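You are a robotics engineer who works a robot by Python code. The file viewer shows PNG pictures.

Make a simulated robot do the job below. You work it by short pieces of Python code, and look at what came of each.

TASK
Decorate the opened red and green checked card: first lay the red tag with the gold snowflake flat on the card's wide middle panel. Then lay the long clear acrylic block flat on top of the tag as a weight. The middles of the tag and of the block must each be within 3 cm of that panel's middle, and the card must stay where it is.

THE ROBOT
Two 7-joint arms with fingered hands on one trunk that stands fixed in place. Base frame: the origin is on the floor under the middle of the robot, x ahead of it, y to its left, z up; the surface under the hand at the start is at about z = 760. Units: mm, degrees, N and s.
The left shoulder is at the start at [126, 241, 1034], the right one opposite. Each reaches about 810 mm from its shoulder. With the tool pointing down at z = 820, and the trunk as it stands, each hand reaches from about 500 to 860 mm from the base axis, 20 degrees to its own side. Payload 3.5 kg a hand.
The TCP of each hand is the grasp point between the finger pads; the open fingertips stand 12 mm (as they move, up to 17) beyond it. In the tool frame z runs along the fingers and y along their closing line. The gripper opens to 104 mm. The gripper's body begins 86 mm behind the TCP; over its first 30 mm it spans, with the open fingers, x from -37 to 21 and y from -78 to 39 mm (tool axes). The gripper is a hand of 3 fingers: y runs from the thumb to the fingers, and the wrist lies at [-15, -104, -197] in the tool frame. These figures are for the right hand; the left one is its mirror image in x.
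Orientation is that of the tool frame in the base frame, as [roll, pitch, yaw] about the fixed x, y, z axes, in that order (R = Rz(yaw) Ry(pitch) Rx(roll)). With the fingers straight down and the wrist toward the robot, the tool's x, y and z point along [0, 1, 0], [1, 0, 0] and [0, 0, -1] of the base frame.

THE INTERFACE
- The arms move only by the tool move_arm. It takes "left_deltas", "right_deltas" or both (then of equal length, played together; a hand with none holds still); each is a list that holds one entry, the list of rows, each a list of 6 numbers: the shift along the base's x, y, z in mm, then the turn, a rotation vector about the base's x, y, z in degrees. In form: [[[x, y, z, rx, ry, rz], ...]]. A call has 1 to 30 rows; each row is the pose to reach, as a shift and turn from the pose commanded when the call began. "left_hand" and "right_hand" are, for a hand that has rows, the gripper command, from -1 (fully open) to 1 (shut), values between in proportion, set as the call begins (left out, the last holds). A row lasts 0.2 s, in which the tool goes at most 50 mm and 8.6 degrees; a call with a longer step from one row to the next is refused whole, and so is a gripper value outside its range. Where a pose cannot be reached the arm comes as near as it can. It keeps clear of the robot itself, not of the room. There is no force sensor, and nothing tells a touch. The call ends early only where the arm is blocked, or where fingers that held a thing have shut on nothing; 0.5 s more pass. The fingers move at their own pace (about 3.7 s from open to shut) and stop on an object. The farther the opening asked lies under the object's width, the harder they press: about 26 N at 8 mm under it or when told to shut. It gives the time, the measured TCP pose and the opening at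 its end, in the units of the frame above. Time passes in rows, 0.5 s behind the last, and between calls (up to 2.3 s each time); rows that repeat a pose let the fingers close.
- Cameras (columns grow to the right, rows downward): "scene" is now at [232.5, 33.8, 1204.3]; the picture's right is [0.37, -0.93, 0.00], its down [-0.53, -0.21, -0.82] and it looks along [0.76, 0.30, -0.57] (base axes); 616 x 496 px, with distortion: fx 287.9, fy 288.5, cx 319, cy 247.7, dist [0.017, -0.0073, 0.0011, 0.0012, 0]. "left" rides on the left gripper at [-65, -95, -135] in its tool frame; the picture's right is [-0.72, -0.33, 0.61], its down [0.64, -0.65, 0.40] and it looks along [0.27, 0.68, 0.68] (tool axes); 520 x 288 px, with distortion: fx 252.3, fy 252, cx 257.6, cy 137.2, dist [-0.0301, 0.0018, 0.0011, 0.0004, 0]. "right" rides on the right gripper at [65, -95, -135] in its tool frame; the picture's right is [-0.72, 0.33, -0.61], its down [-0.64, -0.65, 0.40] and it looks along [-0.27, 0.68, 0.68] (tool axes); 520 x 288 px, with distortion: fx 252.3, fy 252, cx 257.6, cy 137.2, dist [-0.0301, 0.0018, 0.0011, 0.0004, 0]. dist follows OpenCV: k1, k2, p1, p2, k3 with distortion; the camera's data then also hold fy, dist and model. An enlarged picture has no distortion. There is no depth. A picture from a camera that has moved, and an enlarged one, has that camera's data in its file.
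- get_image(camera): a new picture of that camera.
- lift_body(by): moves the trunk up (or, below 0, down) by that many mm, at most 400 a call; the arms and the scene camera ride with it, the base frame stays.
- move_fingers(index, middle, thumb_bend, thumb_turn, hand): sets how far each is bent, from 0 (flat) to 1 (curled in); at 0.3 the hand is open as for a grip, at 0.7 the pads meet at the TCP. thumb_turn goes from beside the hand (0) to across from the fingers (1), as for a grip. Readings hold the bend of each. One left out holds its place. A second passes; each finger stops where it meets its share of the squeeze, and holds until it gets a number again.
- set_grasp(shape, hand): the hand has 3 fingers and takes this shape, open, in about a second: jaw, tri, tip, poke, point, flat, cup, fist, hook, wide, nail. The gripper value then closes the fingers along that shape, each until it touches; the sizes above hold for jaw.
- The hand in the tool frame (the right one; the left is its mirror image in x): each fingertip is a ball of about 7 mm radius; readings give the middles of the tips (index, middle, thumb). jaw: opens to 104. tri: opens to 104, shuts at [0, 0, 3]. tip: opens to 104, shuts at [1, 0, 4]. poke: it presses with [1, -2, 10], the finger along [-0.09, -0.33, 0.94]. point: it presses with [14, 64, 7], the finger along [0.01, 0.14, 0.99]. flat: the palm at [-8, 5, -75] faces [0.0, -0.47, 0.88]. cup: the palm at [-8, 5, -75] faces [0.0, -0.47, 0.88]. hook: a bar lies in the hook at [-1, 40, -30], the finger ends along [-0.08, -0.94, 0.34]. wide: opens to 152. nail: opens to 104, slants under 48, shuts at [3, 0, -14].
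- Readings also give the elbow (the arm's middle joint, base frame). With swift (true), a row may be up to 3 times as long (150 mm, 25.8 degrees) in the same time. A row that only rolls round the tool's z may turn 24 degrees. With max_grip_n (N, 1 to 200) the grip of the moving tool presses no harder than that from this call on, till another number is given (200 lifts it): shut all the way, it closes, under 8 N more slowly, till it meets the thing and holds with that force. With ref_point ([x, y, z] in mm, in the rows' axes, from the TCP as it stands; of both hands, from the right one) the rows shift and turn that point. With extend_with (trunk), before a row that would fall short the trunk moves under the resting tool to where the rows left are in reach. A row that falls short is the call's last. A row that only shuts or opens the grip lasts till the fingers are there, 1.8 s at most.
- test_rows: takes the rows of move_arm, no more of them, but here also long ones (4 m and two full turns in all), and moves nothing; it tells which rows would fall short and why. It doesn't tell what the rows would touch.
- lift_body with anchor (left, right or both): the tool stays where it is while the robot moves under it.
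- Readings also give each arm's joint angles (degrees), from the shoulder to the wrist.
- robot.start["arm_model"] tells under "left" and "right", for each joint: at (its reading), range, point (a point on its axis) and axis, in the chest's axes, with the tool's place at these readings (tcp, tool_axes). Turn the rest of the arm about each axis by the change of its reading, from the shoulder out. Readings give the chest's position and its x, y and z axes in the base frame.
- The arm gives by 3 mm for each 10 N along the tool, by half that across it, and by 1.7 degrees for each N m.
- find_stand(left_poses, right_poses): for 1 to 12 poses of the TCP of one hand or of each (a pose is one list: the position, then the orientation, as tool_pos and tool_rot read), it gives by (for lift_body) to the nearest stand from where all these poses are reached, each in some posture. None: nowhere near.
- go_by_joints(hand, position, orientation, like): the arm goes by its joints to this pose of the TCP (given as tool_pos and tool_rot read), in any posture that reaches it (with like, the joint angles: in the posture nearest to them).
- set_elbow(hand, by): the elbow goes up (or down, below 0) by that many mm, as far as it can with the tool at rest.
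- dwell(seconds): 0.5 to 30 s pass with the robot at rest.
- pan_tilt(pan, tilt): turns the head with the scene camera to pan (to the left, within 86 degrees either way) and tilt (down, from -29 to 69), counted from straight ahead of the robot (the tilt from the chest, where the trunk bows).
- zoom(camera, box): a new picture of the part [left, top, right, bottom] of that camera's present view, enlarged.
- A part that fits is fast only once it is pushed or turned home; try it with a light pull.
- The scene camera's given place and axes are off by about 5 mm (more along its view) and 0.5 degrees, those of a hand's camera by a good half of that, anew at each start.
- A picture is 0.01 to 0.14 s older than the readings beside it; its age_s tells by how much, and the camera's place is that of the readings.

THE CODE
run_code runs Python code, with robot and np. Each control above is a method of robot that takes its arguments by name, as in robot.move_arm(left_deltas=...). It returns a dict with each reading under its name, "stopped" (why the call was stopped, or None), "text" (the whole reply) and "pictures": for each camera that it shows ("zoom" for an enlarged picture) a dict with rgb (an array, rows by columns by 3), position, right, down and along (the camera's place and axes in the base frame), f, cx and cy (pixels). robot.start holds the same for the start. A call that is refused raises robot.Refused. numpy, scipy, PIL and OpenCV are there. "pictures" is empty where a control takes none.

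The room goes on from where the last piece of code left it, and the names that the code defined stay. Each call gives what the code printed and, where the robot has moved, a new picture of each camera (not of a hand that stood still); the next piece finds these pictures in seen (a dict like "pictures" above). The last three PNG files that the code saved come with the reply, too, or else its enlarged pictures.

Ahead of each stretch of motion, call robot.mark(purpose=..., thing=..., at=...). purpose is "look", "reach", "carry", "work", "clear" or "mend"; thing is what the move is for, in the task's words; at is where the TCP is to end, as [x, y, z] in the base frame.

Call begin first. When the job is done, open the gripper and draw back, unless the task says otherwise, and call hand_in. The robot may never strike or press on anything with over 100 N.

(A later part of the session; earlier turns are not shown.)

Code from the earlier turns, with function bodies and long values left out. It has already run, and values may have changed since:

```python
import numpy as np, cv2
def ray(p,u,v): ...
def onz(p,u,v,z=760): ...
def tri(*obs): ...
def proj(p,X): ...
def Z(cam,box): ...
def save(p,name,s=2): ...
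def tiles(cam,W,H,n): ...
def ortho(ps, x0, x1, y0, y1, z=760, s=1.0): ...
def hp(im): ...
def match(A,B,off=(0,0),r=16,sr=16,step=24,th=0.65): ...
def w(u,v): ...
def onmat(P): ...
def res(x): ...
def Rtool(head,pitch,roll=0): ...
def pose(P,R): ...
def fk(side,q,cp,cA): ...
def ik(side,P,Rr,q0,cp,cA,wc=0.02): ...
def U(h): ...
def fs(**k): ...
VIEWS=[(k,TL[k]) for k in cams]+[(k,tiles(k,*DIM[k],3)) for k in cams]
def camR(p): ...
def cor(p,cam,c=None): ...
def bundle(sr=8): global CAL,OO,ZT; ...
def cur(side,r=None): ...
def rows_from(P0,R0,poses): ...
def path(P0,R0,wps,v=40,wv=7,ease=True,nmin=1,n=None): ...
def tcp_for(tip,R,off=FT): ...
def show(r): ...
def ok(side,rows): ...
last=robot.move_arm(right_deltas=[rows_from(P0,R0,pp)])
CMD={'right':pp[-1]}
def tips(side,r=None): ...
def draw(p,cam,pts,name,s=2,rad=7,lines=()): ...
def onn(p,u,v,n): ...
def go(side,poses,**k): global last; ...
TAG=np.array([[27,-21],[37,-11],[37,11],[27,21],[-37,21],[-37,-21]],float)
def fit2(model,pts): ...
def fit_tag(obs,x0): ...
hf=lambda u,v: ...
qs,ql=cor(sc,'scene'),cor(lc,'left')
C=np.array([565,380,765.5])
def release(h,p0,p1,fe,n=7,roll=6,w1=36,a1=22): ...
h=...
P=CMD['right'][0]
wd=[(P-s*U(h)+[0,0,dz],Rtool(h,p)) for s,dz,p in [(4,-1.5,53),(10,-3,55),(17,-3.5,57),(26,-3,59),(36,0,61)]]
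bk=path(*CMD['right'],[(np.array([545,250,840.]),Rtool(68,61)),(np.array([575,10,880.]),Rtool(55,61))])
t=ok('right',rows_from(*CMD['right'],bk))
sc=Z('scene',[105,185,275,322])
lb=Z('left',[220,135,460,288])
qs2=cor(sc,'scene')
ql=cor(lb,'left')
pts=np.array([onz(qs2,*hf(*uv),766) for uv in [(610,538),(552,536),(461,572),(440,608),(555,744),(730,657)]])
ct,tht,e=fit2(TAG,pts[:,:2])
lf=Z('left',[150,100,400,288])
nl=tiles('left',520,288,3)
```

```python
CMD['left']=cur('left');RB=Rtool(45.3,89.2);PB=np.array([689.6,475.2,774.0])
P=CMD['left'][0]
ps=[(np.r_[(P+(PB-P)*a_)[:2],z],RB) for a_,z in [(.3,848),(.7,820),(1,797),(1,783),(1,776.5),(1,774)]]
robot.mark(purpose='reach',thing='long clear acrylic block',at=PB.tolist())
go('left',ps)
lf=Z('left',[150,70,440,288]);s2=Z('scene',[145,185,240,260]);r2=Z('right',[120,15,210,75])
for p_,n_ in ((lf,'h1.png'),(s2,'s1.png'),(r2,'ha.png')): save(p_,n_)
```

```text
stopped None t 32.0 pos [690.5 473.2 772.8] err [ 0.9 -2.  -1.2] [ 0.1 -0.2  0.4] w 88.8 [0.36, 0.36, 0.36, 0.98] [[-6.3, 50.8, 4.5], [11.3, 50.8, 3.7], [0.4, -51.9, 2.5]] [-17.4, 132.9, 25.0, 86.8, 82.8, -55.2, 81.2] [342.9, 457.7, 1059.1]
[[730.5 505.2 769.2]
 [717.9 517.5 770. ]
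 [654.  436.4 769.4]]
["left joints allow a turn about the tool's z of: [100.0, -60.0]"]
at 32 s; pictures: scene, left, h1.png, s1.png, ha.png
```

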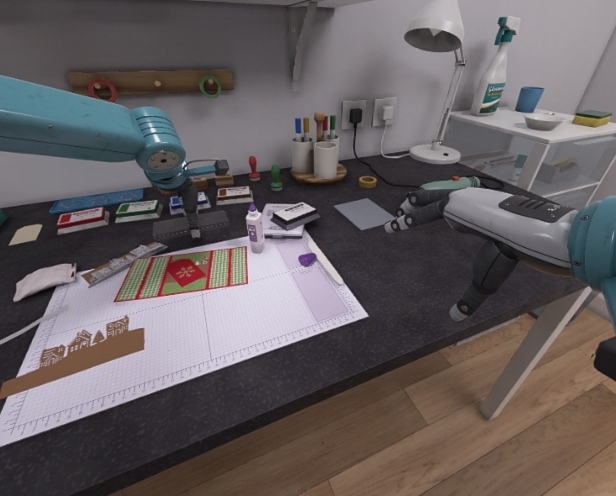

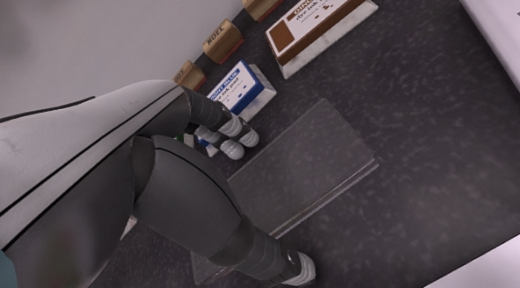

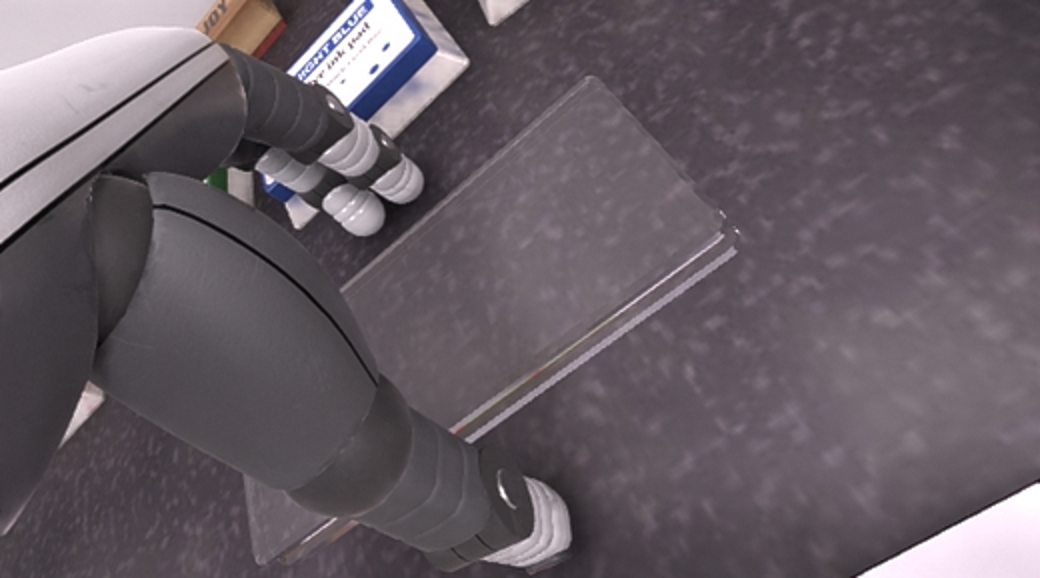

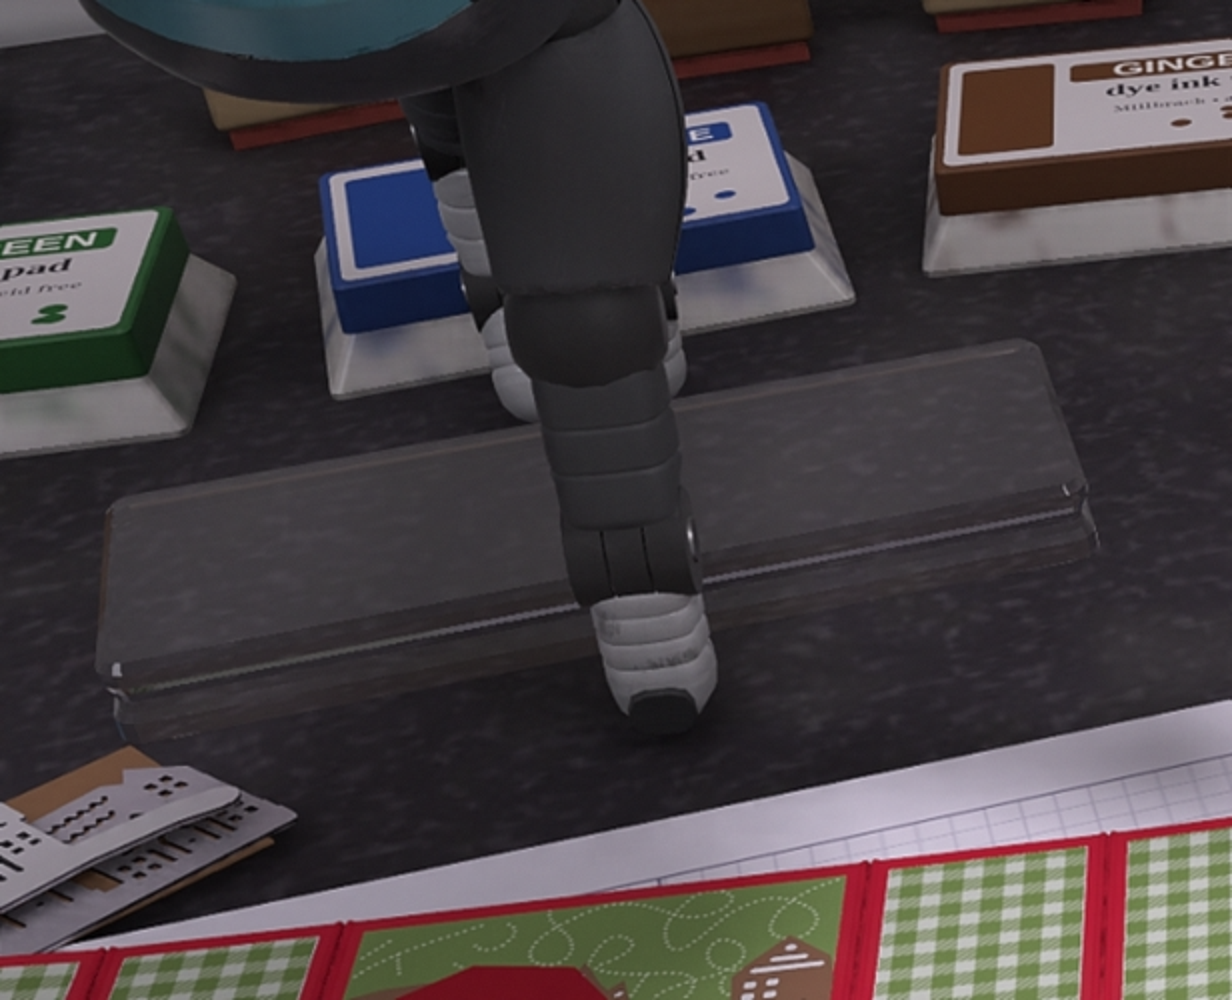

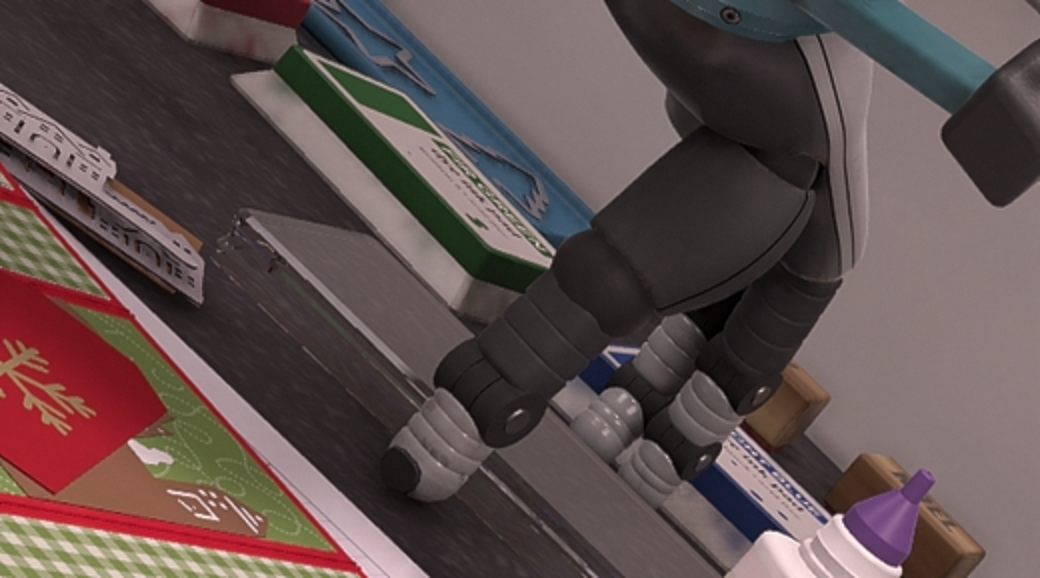

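```python
qa,qb,qc=cor(s2,'scene'),cor(r2,'right'),cor(lf,'left')
print('nail',tri((qa,*hf(663,708)),(qb,*hf(399,470))))
print('thumb ball',tri((qa,*hf(661,675)),(qb,*hf(428,463))))
print('block top corner',tri((qa,*hf(105,675)),(qb,*hf(238,210))),tri((qa,*hf(105,675)),(qc,*hf(260,566))))
print('block bottom corner',tri((qa,*hf(120,745)),(qb,*hf(214,250))))
print('die corner',tri((qa,*hf(297,817)),(qb,*hf(202,303))))
print('top corners L-L',tri((ql,*hf(656,46)),(qc,*hf(592,73))),tri((ql,*hf(268,184)),(qc,*hf(297,232))))
print([onz(qc,*hf(*uv),772) for uv in [(592,73),(738,232),(260,566)]])
```

```text
nail (array([646.4, 432.4, 768.4]), [0.2, 0.2])
thumb ball (array([651.2, 435.7, 771.5]), [0.5, 0.5])
block top corner (array([614.9, 508.8, 774.8]), [0.2, 0.2]) (array([616.7, 510.7, 772.1]), [1.1, 1.1])
block bottom corner (array([615.9, 512. , 761.8]), [1.3, 1.3])
die corner (array([606.2, 465.8, 765.9]), [0.4, 0.4])
top corners L-L (array([762.4, 445.1, 772.4]), [0.4, 0.4]) (array([713.7, 561.9, 761.5]), [0.1, 0.1])
[array([763.1, 445.2, 772. ]), array([720.6, 402.5, 772. ]), array([617.2, 509.1, 772. ])]
at 32 s; pictures: none, as the robot has not moved
```

```python
PG=CMD['left'][0]+[0,2,-0.3]
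go('left',[(PG,RB)]*5,left_hand=1,max_grip_n=15)
lf=Z('left',[150,70,440,288]);r2=Z('right',[120,15,210,75])
for p_,n_ in ((lf,'h1.png'),(r2,'ha.png')): save(p_,n_)
```

```text
stopped None t 35.9 pos [692.3 475.2 771.5] err [ 2.7 -2.  -2.2] [ 0.1 -0.1  0.3] w 58.1 [0.5, 0.49, 0.46, 0.99] [[-5.9, 32.6, 4.2], [10.9, 34.6, 4.5], [-0.1, -37.9, 3.1]] [-17.5, 132.7, 24.9, 86.5, 82.8, -55.1, 80.8] [343.8, 454.9, 1054.5]
[[719.4 494.4 767.8]
 [708.8 507.6 767.5]
 [665.9 448.1 767.8]]
["left joints allow a turn about the tool's z of: [100.0, -60.0]"]
at 36 s; pictures: scene, left, h1.png, ha.png
```

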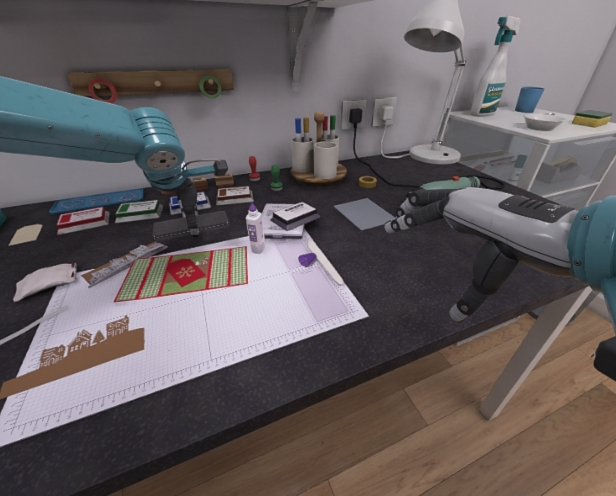

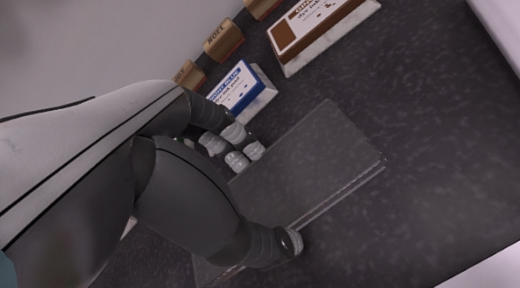

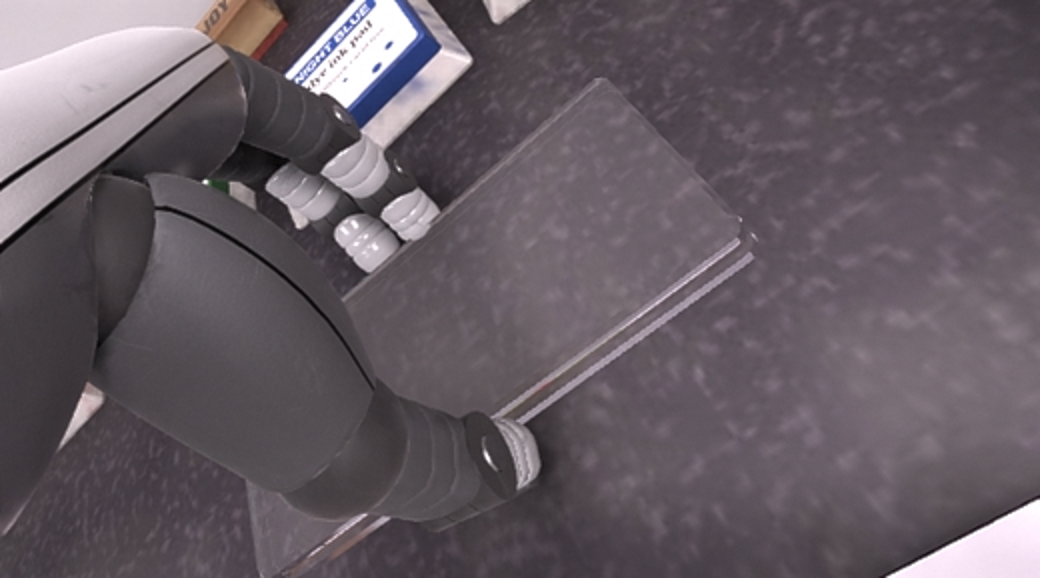

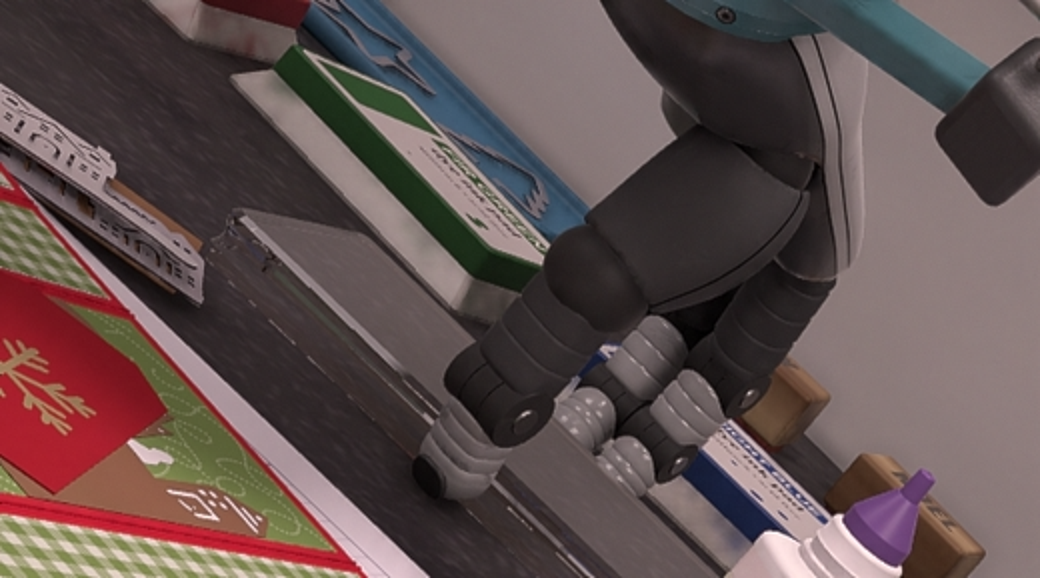

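```python
qc=cor(lf,'left');Pg,Rg=cur('left')
cs=np.array([onz(qc,*hf(*uv),772) for uv in [(600,75),(757,236),(263,584)]]);BT=Rg.inv().apply((cs[0]+cs[2])/2-Pg);print(cs,BT)
CMD['left']=(Pg,RB);RC=Rtool(35,89.2)
PC=np.array([564,382,777.])-RC.apply(BT);PC[2]=Pg[2]+5;print(PC)
up=[(Pg+[0,0,dz],RB) for dz in (4,12,22,32)]
cr=path(*up[-1],[((Pg+PC)/2+[0,0,42],Rtool(40,89.2)),(PC+[0,0,14],RC)],v=24)
t=ok('left',rows_from(*CMD['left'],up+cr+[(PC,RC)]));print(t)
robot.mark(purpose='carry',thing='long clear acrylic block',at=PC.tolist())
go('left',up)
lf2=Z('left',[150,70,440,288]);r2=Z('right',[120,5,210,65])
for p_,n_ in ((lf2,'h1.png'),(r2,'ha.png')): save(p_,n_)
```

```text
[[760.9 445.3 772. ]
 [719.  401.8 772. ]
 [613.8 508.  772. ]] [ 4.6 -2.4 -0.5]
[568.6 379.6 776.5]
OK
stopped None t 39.6 pos [691.4 474.8 804.7] err [-0.9 -0.4  1.2] [ 0.1 -0.1  0.3] w 51.4 [0.51, 0.51, 0.49, 1.0] [[-5.9, 30.8, 4.5], [11.2, 32.4, 3.6], [0.0, -34.9, 2.6]] [-14.4, 133.0, 26.0, 85.2, 86.0, -58.2, 76.7] [337.7, 453.2, 1065.2]
[[717.2 492.7 800.7]
 [706.1 505.8 801.6]
 [667.  449.9 801.6]]
["left joints allow a turn about the tool's z of: [100.0, -60.0]"]
at 40 s; pictures: scene, left, h1.png, ha.png
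```

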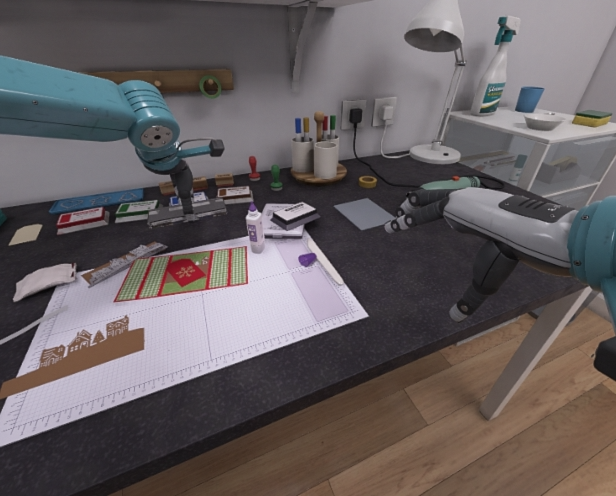

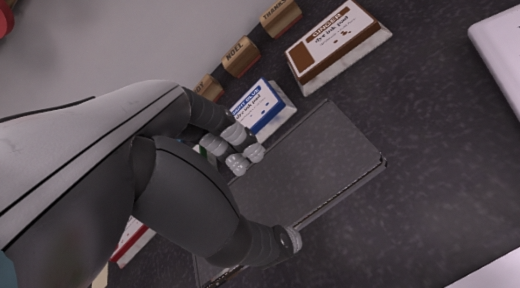

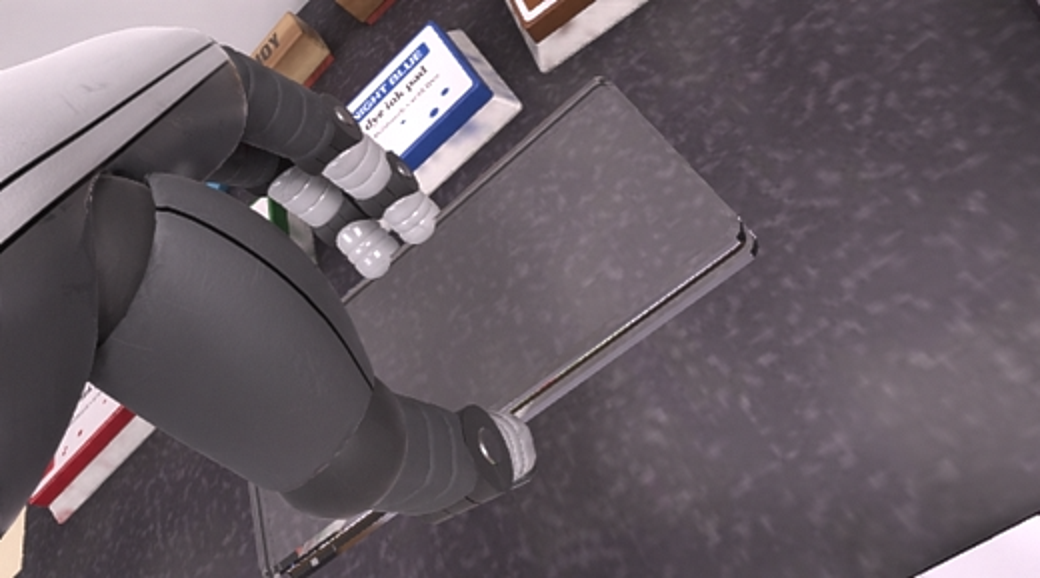

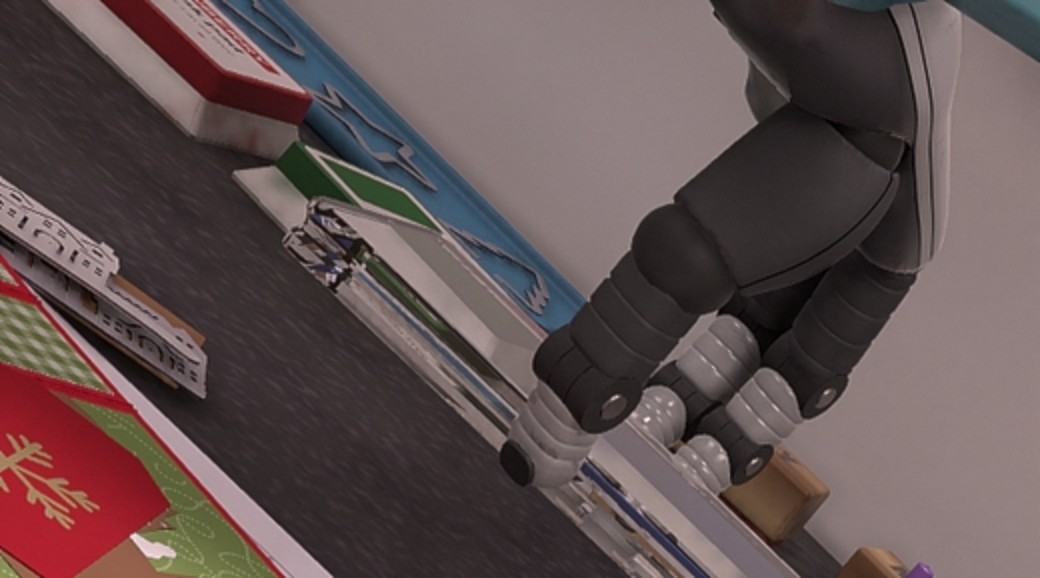

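```python
go('left',cr)
lf2=Z('left',[150,70,440,288]);r2=Z('right',[50,10,190,105]);sc=Z('scene',[105,185,275,322])
for p_,n_ in ((lf2,'h1.png'),(r2,'ha.png'),(sc,'s1.png')): save(p_,n_)
```

```text
stopped None t 43.8 pos [565.3 380.3 789.9] err [-3.3  0.7 -0.6] [ 0.2 -0.2  0.3] w 51.3 [0.51, 0.51, 0.49, 1.0] [[-5.9, 30.8, 4.5], [11.2, 32.4, 3.6], [-0.9, -35.5, 3.2]] [7.4, 122.0, 18.3, 126.7, 72.2, -67.2, 93.8] [257.9, 492.7, 1069.5]
[[593.9 393.3 786. ]
 [585.3 408.2 786.9]
 [536.9 359.1 786. ]]
["left joints allow a turn about the tool's z of: [230.0, -110.0]"]
at 44 s; pictures: scene, left, h1.png, ha.png, s1.png
```

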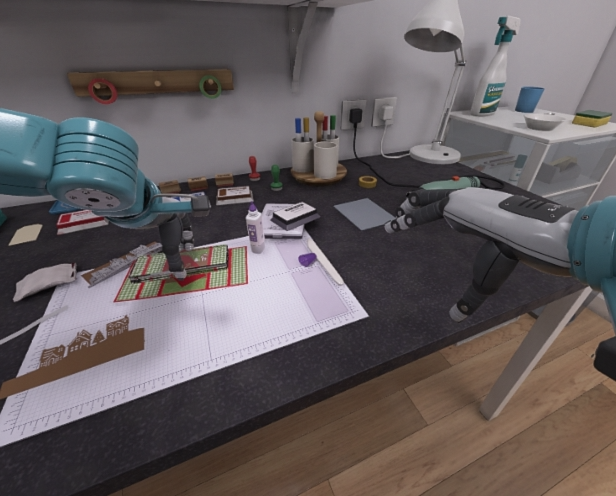

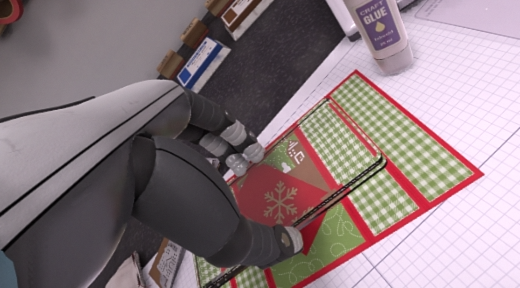

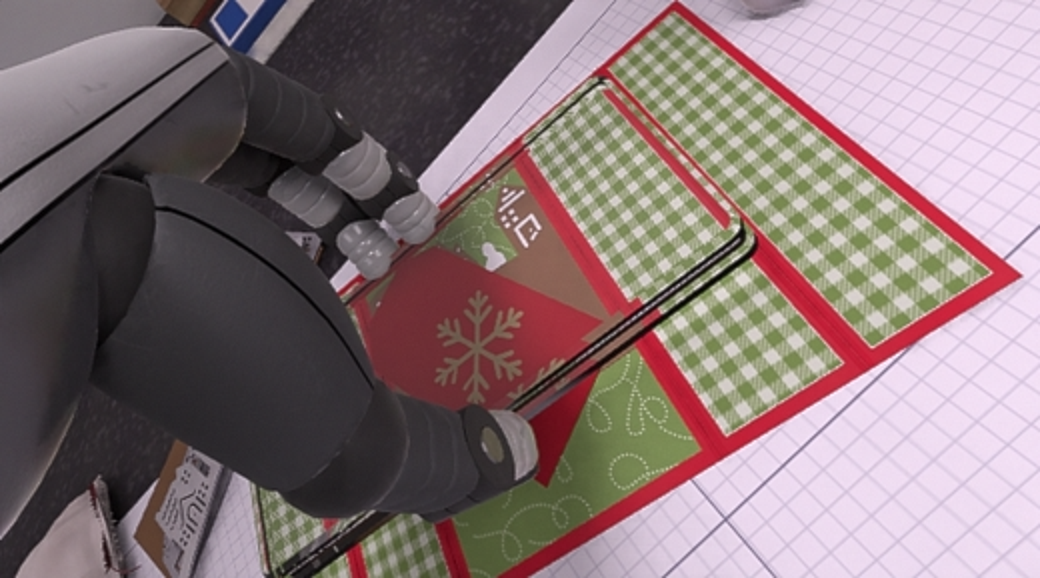

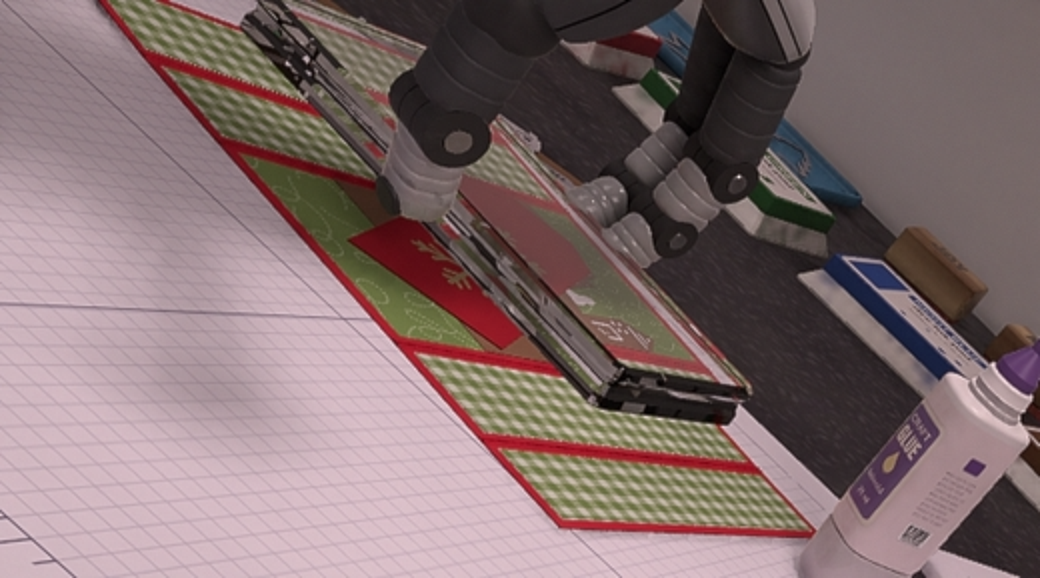

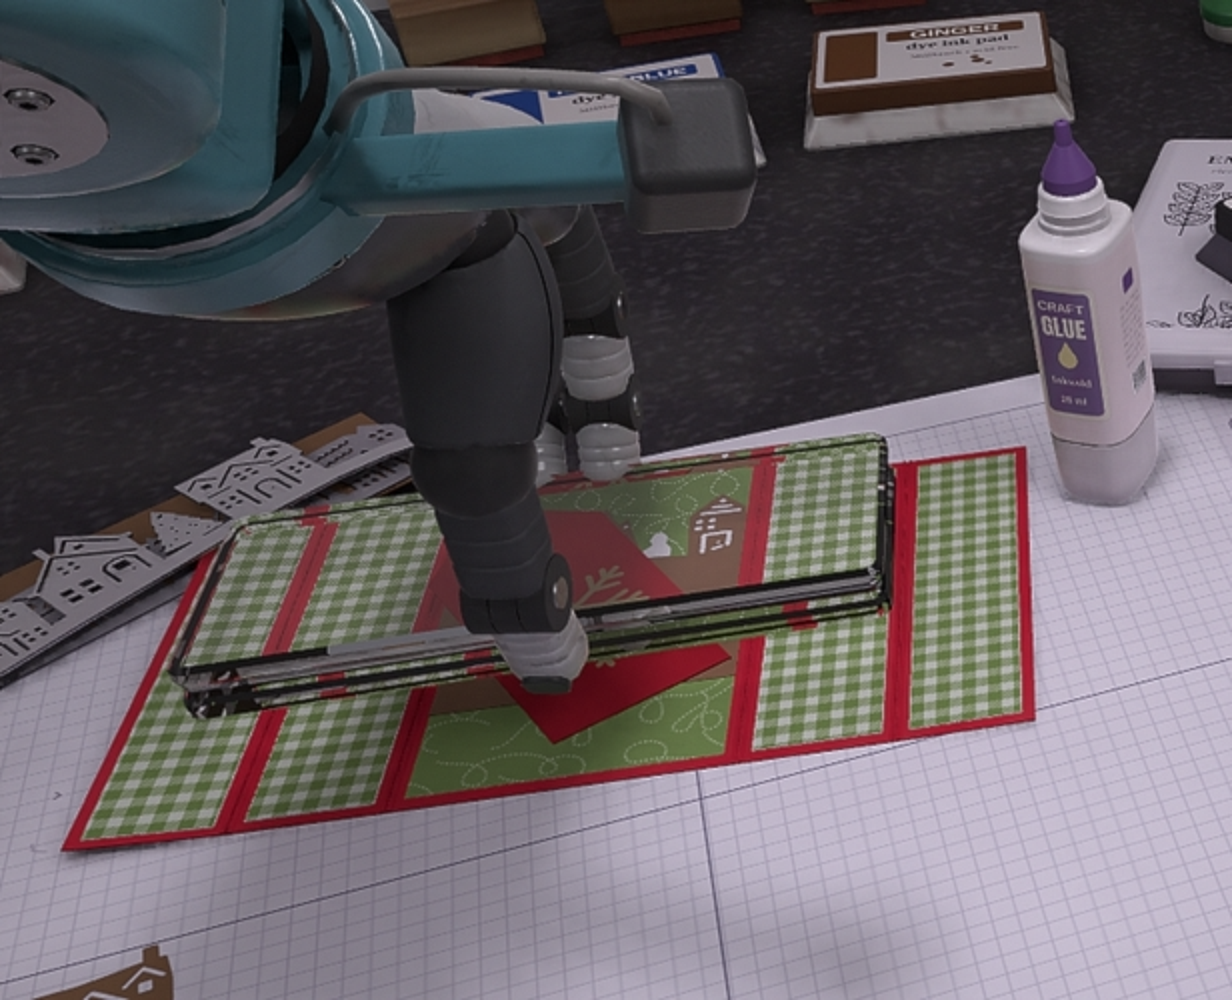

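```python
qa,qb,qc=cor(sc,'scene'),cor(r2,'right'),cor(lf2,'left')
print('card c',tri((qa,*hf(1035,720)),(qb,*hf(558,528)),(qc,*hf(1023,275))),tri((qa,*hf(1035,720)),(qb,*hf(558,528))))
print('tag c',tri((qa,*hf(555,744)),(qb,*hf(348,239)),(qc,*hf(546,488))),tri((qa,*hf(730,657)),(qb,*hf(503,350))))
print('blk bottom R',tri((qa,*hf(890,611)),(qb,*hf(592,405))),'L',tri((qa,*hf(192,719)),(qb,*hf(237,25))))
print('blk top',tri((qa,*hf(886,433)),(qb,*hf(754,388))),tri((qa,*hf(886,433)),(qc,*hf(600,75))))
P,R=cur('left');print(P+R.apply(BT))
print(np.mean([onz(qa,*hf(*uv),791) for uv in [(886,433),(168,680)]],0))
```

```text
card c (array([575.3, 265.1, 765.7]), [0.7, 1.2, 1.4]) (array([575.2, 266.1, 765. ]), [0.7, 0.7])
tag c (array([528.2, 359.2, 766. ]), [0.3, 0.8, 1.0]) (array([566.8, 343.8, 765.5]), [0.3, 0.3])
blk bottom R (array([579.2, 304.9, 781.2]), [0.9, 0.9]) L (array([495.4, 424.7, 778.2]), [0.4, 0.4])
blk top (array([622.6, 334.6, 795.8]), [0.2, 0.2]) (array([623.3, 334.8, 795.8]), [0.2, 0.2])
[560.7 382.6 790.4]
[561.4 381.8 791. ]
at 44 s; pictures: none, as the robot has not moved
```

```python
P=CMD['left'][0]
go('left',[(P+d_,RC) for d_ in ([1.5,-.3,-5],[2.5,-.5,-9.5],[2.5,-.5,-12],[2.5,-.5,-13.3])])
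lf2=Z('left',[150,70,440,288]);r2=Z('right',[50,10,190,105]);sc=Z('scene',[105,185,275,322])
for p_,n_ in ((lf2,'h1.png'),(r2,'ha.png'),(sc,'s1.png')): save(p_,n_)
```

```text
stopped None t 47.2 pos [569.6 379.7 777.3] err [-1.5  0.6  0.1] [ 0.1 -0.2  0.2] w 50.6 [0.51, 0.51, 0.49, 1.0] [[-5.9, 30.8, 4.5], [10.2, 32.0, 4.2], [0.3, -35.5, 3.5]] [4.9, 122.3, 18.3, 126.5, 70.3, -66.0, 95.4] [263.9, 489.6, 1068.8]
[[598.2 392.7 773.3]
 [589.9 406.5 773.7]
 [540.5 359.5 773.2]]
["left joints allow a turn about the tool's z of: [230.0, -110.0]"]
at 48 s; pictures: scene, left, h1.png, ha.png, s1.png
```

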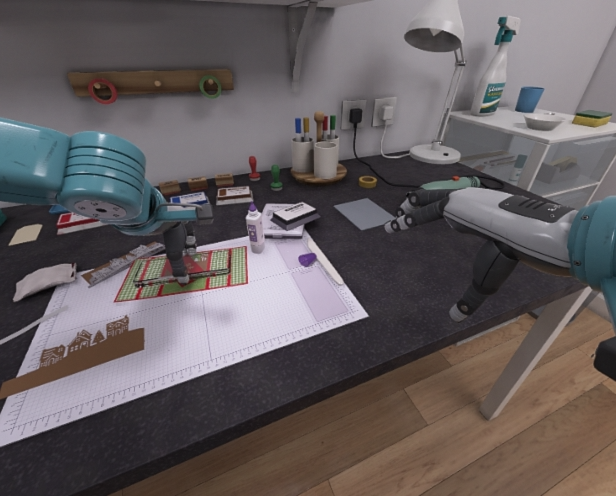

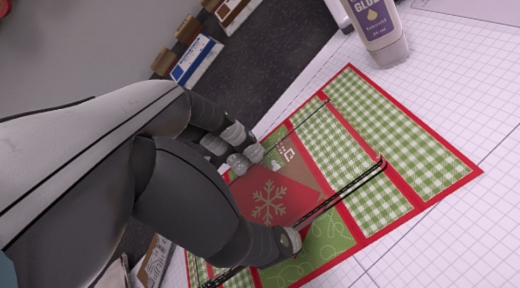

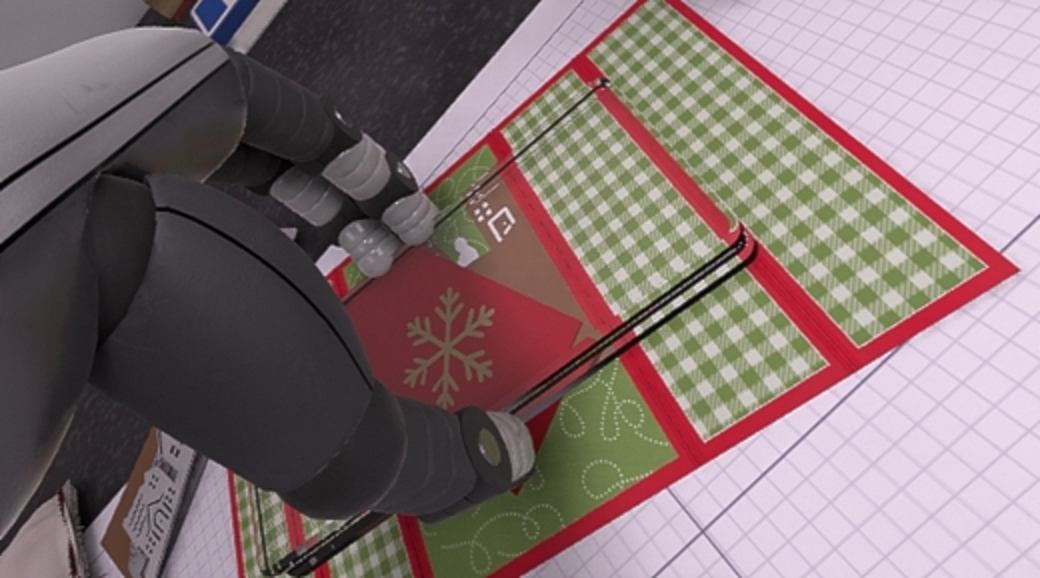

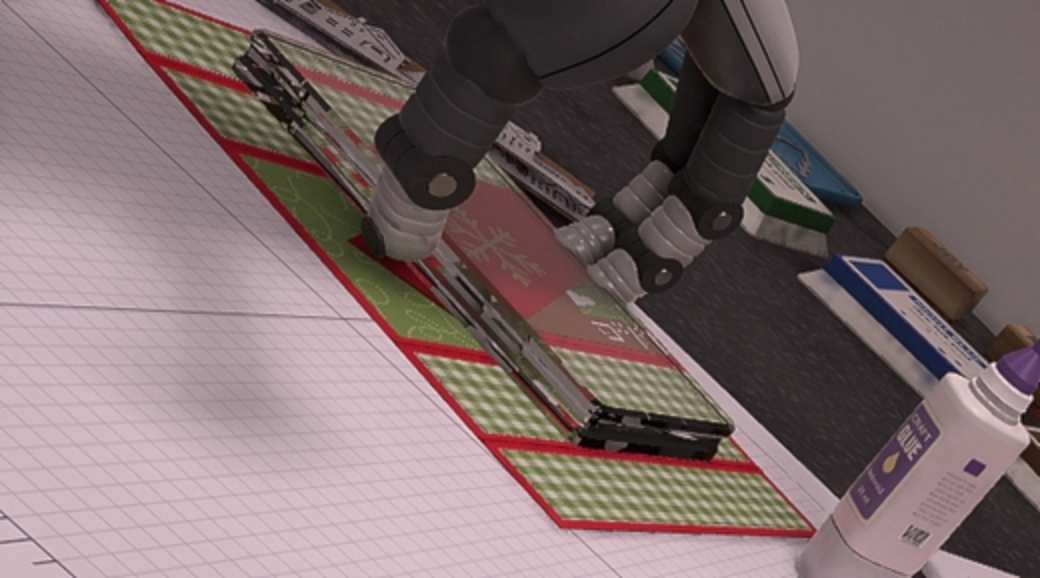

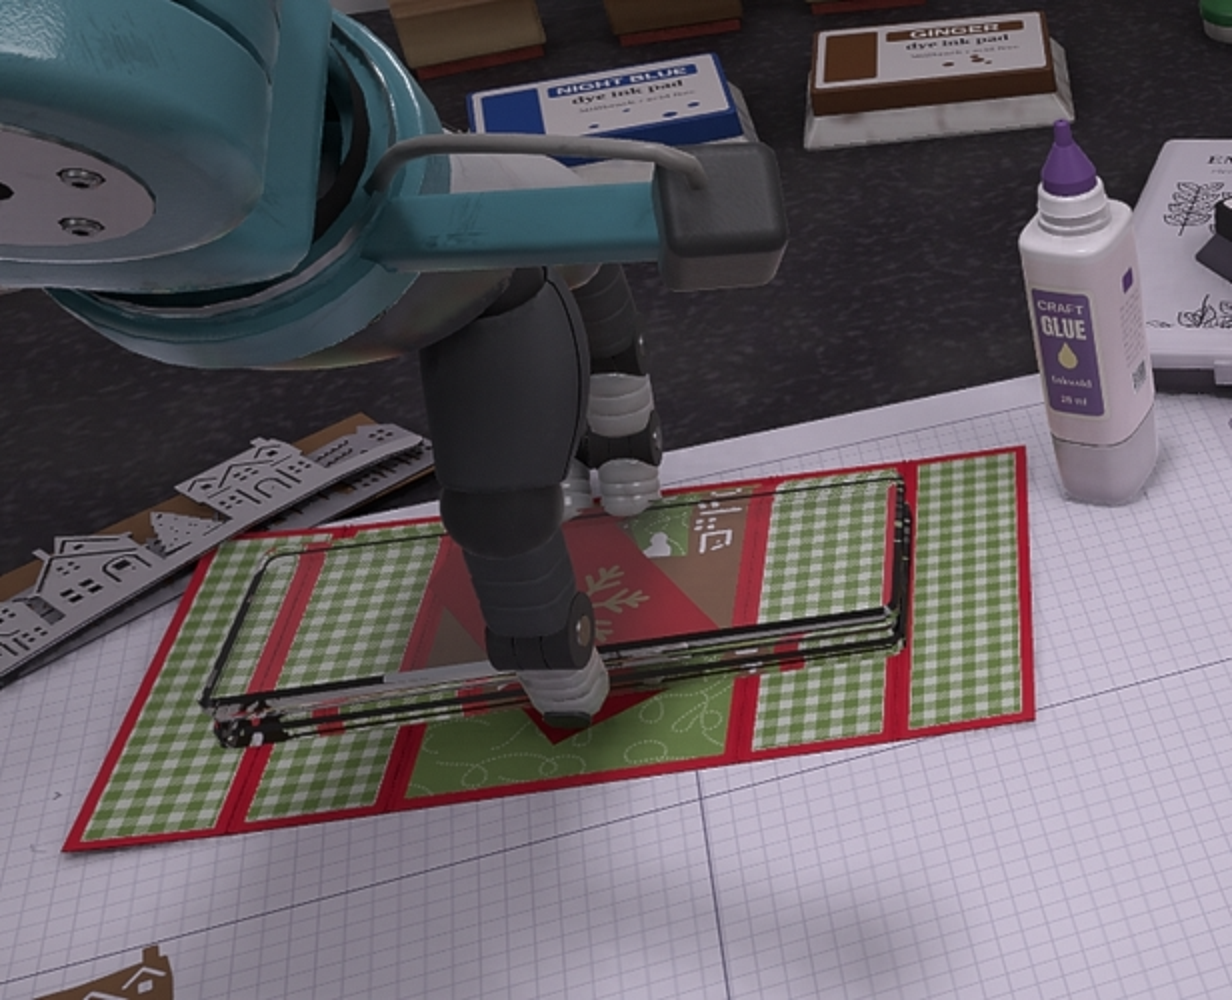

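```python
P=CMD['left'][0];PE=np.array([510,400,910.])
bk=[(P+[0,0,8],RC),(P+[0,0,26],RC)];bk+=path(*bk[-1],[(P+[-12,3,75],Rtool(30,89.5)),(PE,Rtool(15,90))],v=32)
t=ok('left',rows_from(*CMD['left'],bk));print(t)
robot.mark(purpose='clear',thing='long clear acrylic block',at=PE.tolist())
go('left',[CMD['left']],left_hand=1-2*78/104)
if last['left_width']>70 and t=='OK':
    go('left',bk,left_hand=-1)
r2=Z('right',[50,10,190,105]);sc=Z('scene',[105,185,275,322]);lf2=Z('left',[240,110,480,270])
for p_,n_ in ((lf2,'h1.png'),(r2,'ha.png'),(sc,'s1.png')): save(p_,n_)
```

```text
OK
stopped None t 50.9 pos [569.4 379.9 777.4] err [-1.7  0.8  0.2] [ 0.1 -0.2  0.2] w 80.6 [0.4, 0.4, 0.39, 0.99] [[-5.4, 45.5, 4.1], [11.1, 45.8, 3.6], [-0.6, -47.6, 3.4]] [5.0, 122.3, 18.3, 126.5, 70.3, -66.0, 95.4] [263.9, 489.6, 1068.8]
[[609.7 401.8 774.1]
 [600.5 415.4 774.6]
 [530.9 352.  773.2]]
["left joints allow a turn about the tool's z of: [230.0, -110.0]"]
stopped None t 53.0 pos [507.1 400.5 909.9] err [-2.9  0.5 -0.1] [ 0.  -0.1  0.3] w 97.9 [0.3, 0.3, 0.34, 0.98] [[-6.1, 57.8, 3.1], [11.1, 59.3, 4.3], [0.1, -59.2, 1.0]] [41.5, 106.2, 15.7, 123.2, 92.4, -82.6, 50.8] [179.6, 528.1, 1014.1]
[[564.5 409.9 906.9]
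 [561.4 426.9 905.7]
 [450.  385.  908.8]]
["left joints allow a turn about the tool's z of: [170.0, -130.0]"]
at 53 s; pictures: scene, left, h1.png, ha.png, s1.png
```

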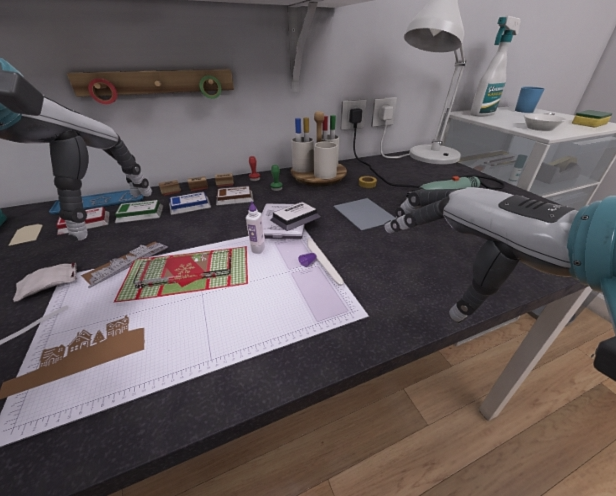

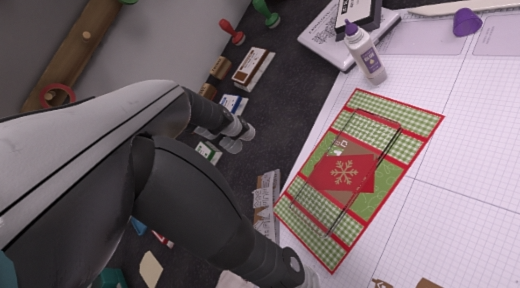

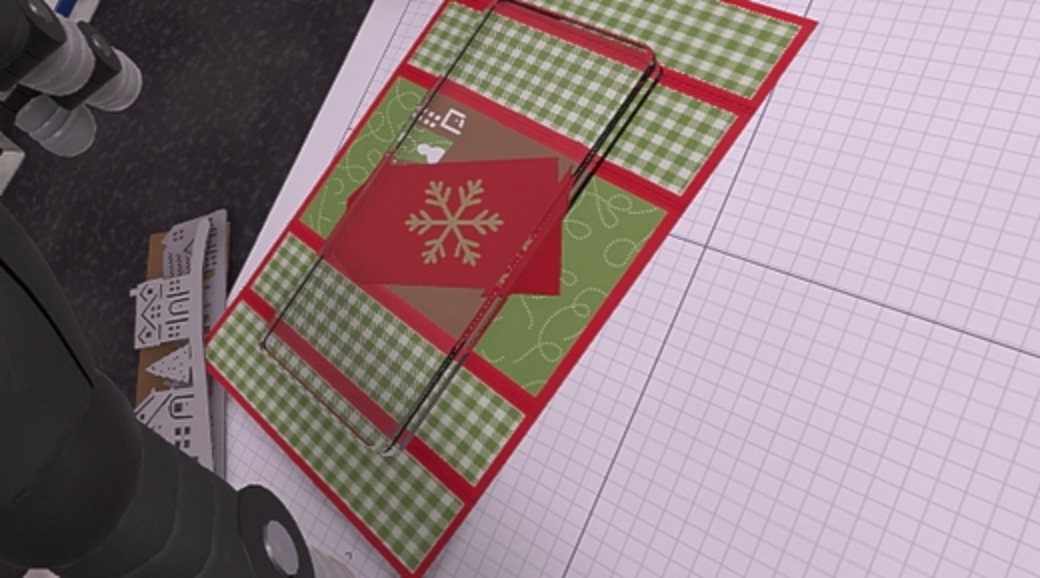

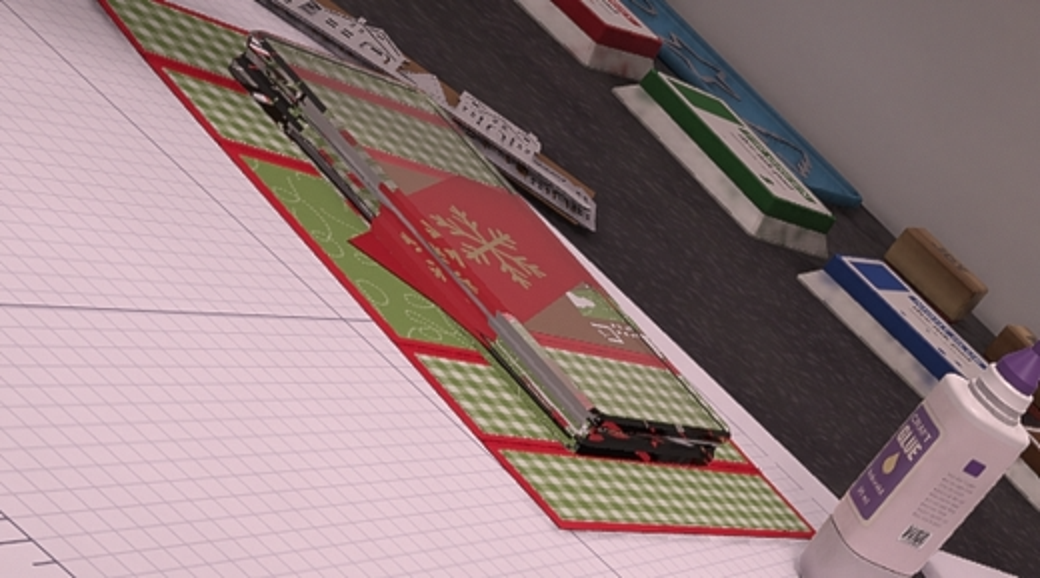

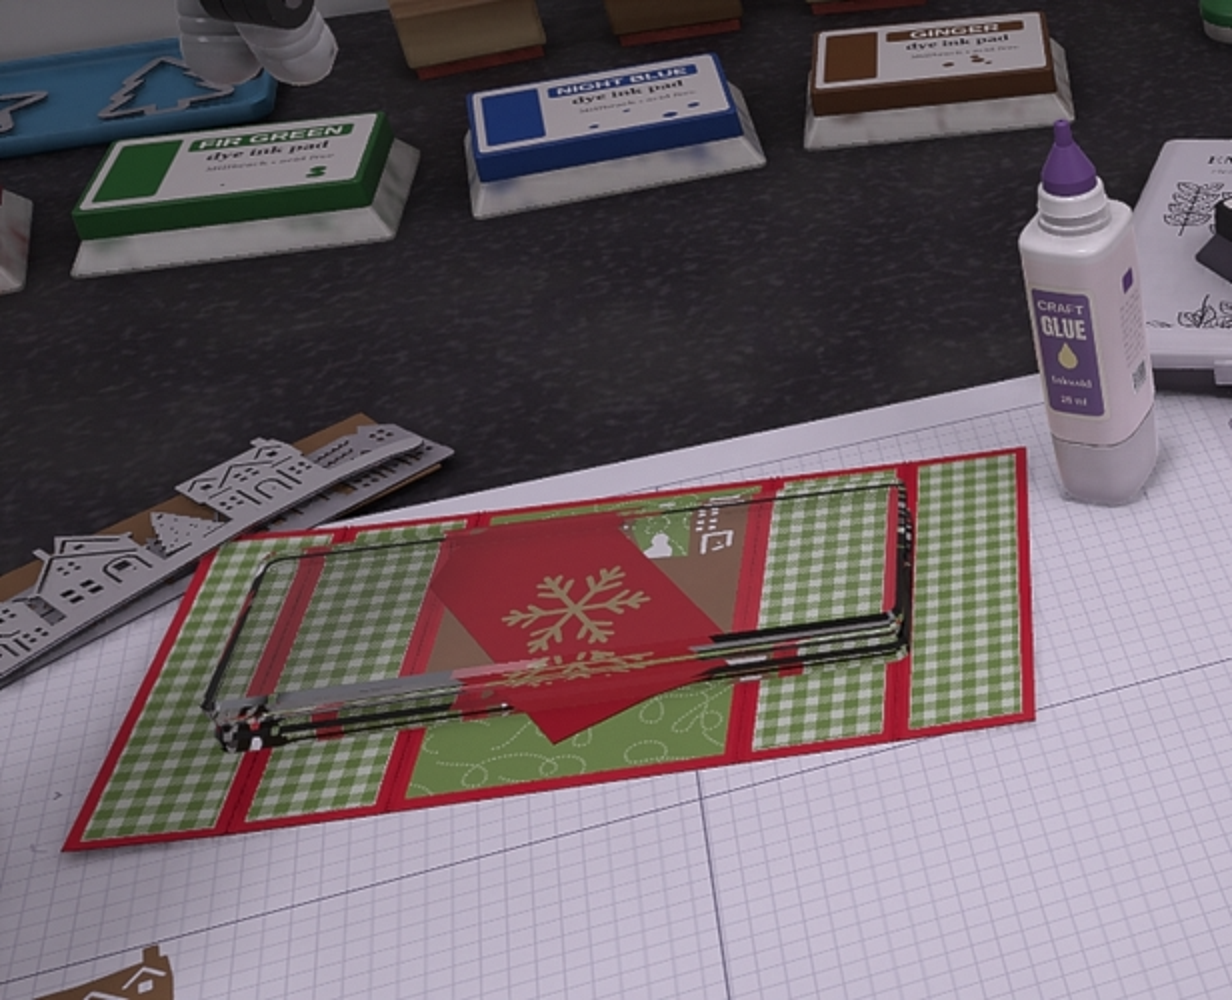

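```python
qa,qc=cor(sc,'scene'),cor(lf2,'left')
Bf=np.array([tri((qa,*hf(*s_)),(qc,*hf(*l_)))[0] for s_,l_ in [((903,477),(498,-6)),((900,615),(660,50)),((200,714),(385,456)),((264,558),(256,345))]])
print(Bf,'block off',np.linalg.norm(Bf.mean(0)[:2]-C[:2]),'tag off',np.linalg.norm(ct-C[:2]))
print('card shift',[onz(qa,*hf(*n_),765)-onz(qs,*hf(*o_),765) for n_,o_ in [((1026,448),(1026,448)),((1035,720),(1036,721)),((61,852),(64,854))]])
```

```text
[[628.5 337.3 778.2]
 [581.9 304.2 779.4]
 [496.9 422.2 780.2]
 [544.6 458.9 777.2]] block off 2.1201764269623973 tag off 6.366127880859367
card shift [array([-0.4, -0.6,  0. ]), array([ 0. , -0.1,  0. ]), array([0.2, 0.3, 0. ])]
at 53 s; pictures: none, as the robot has not moved
```

Request:
hand_in()

```text
Handed in.
```

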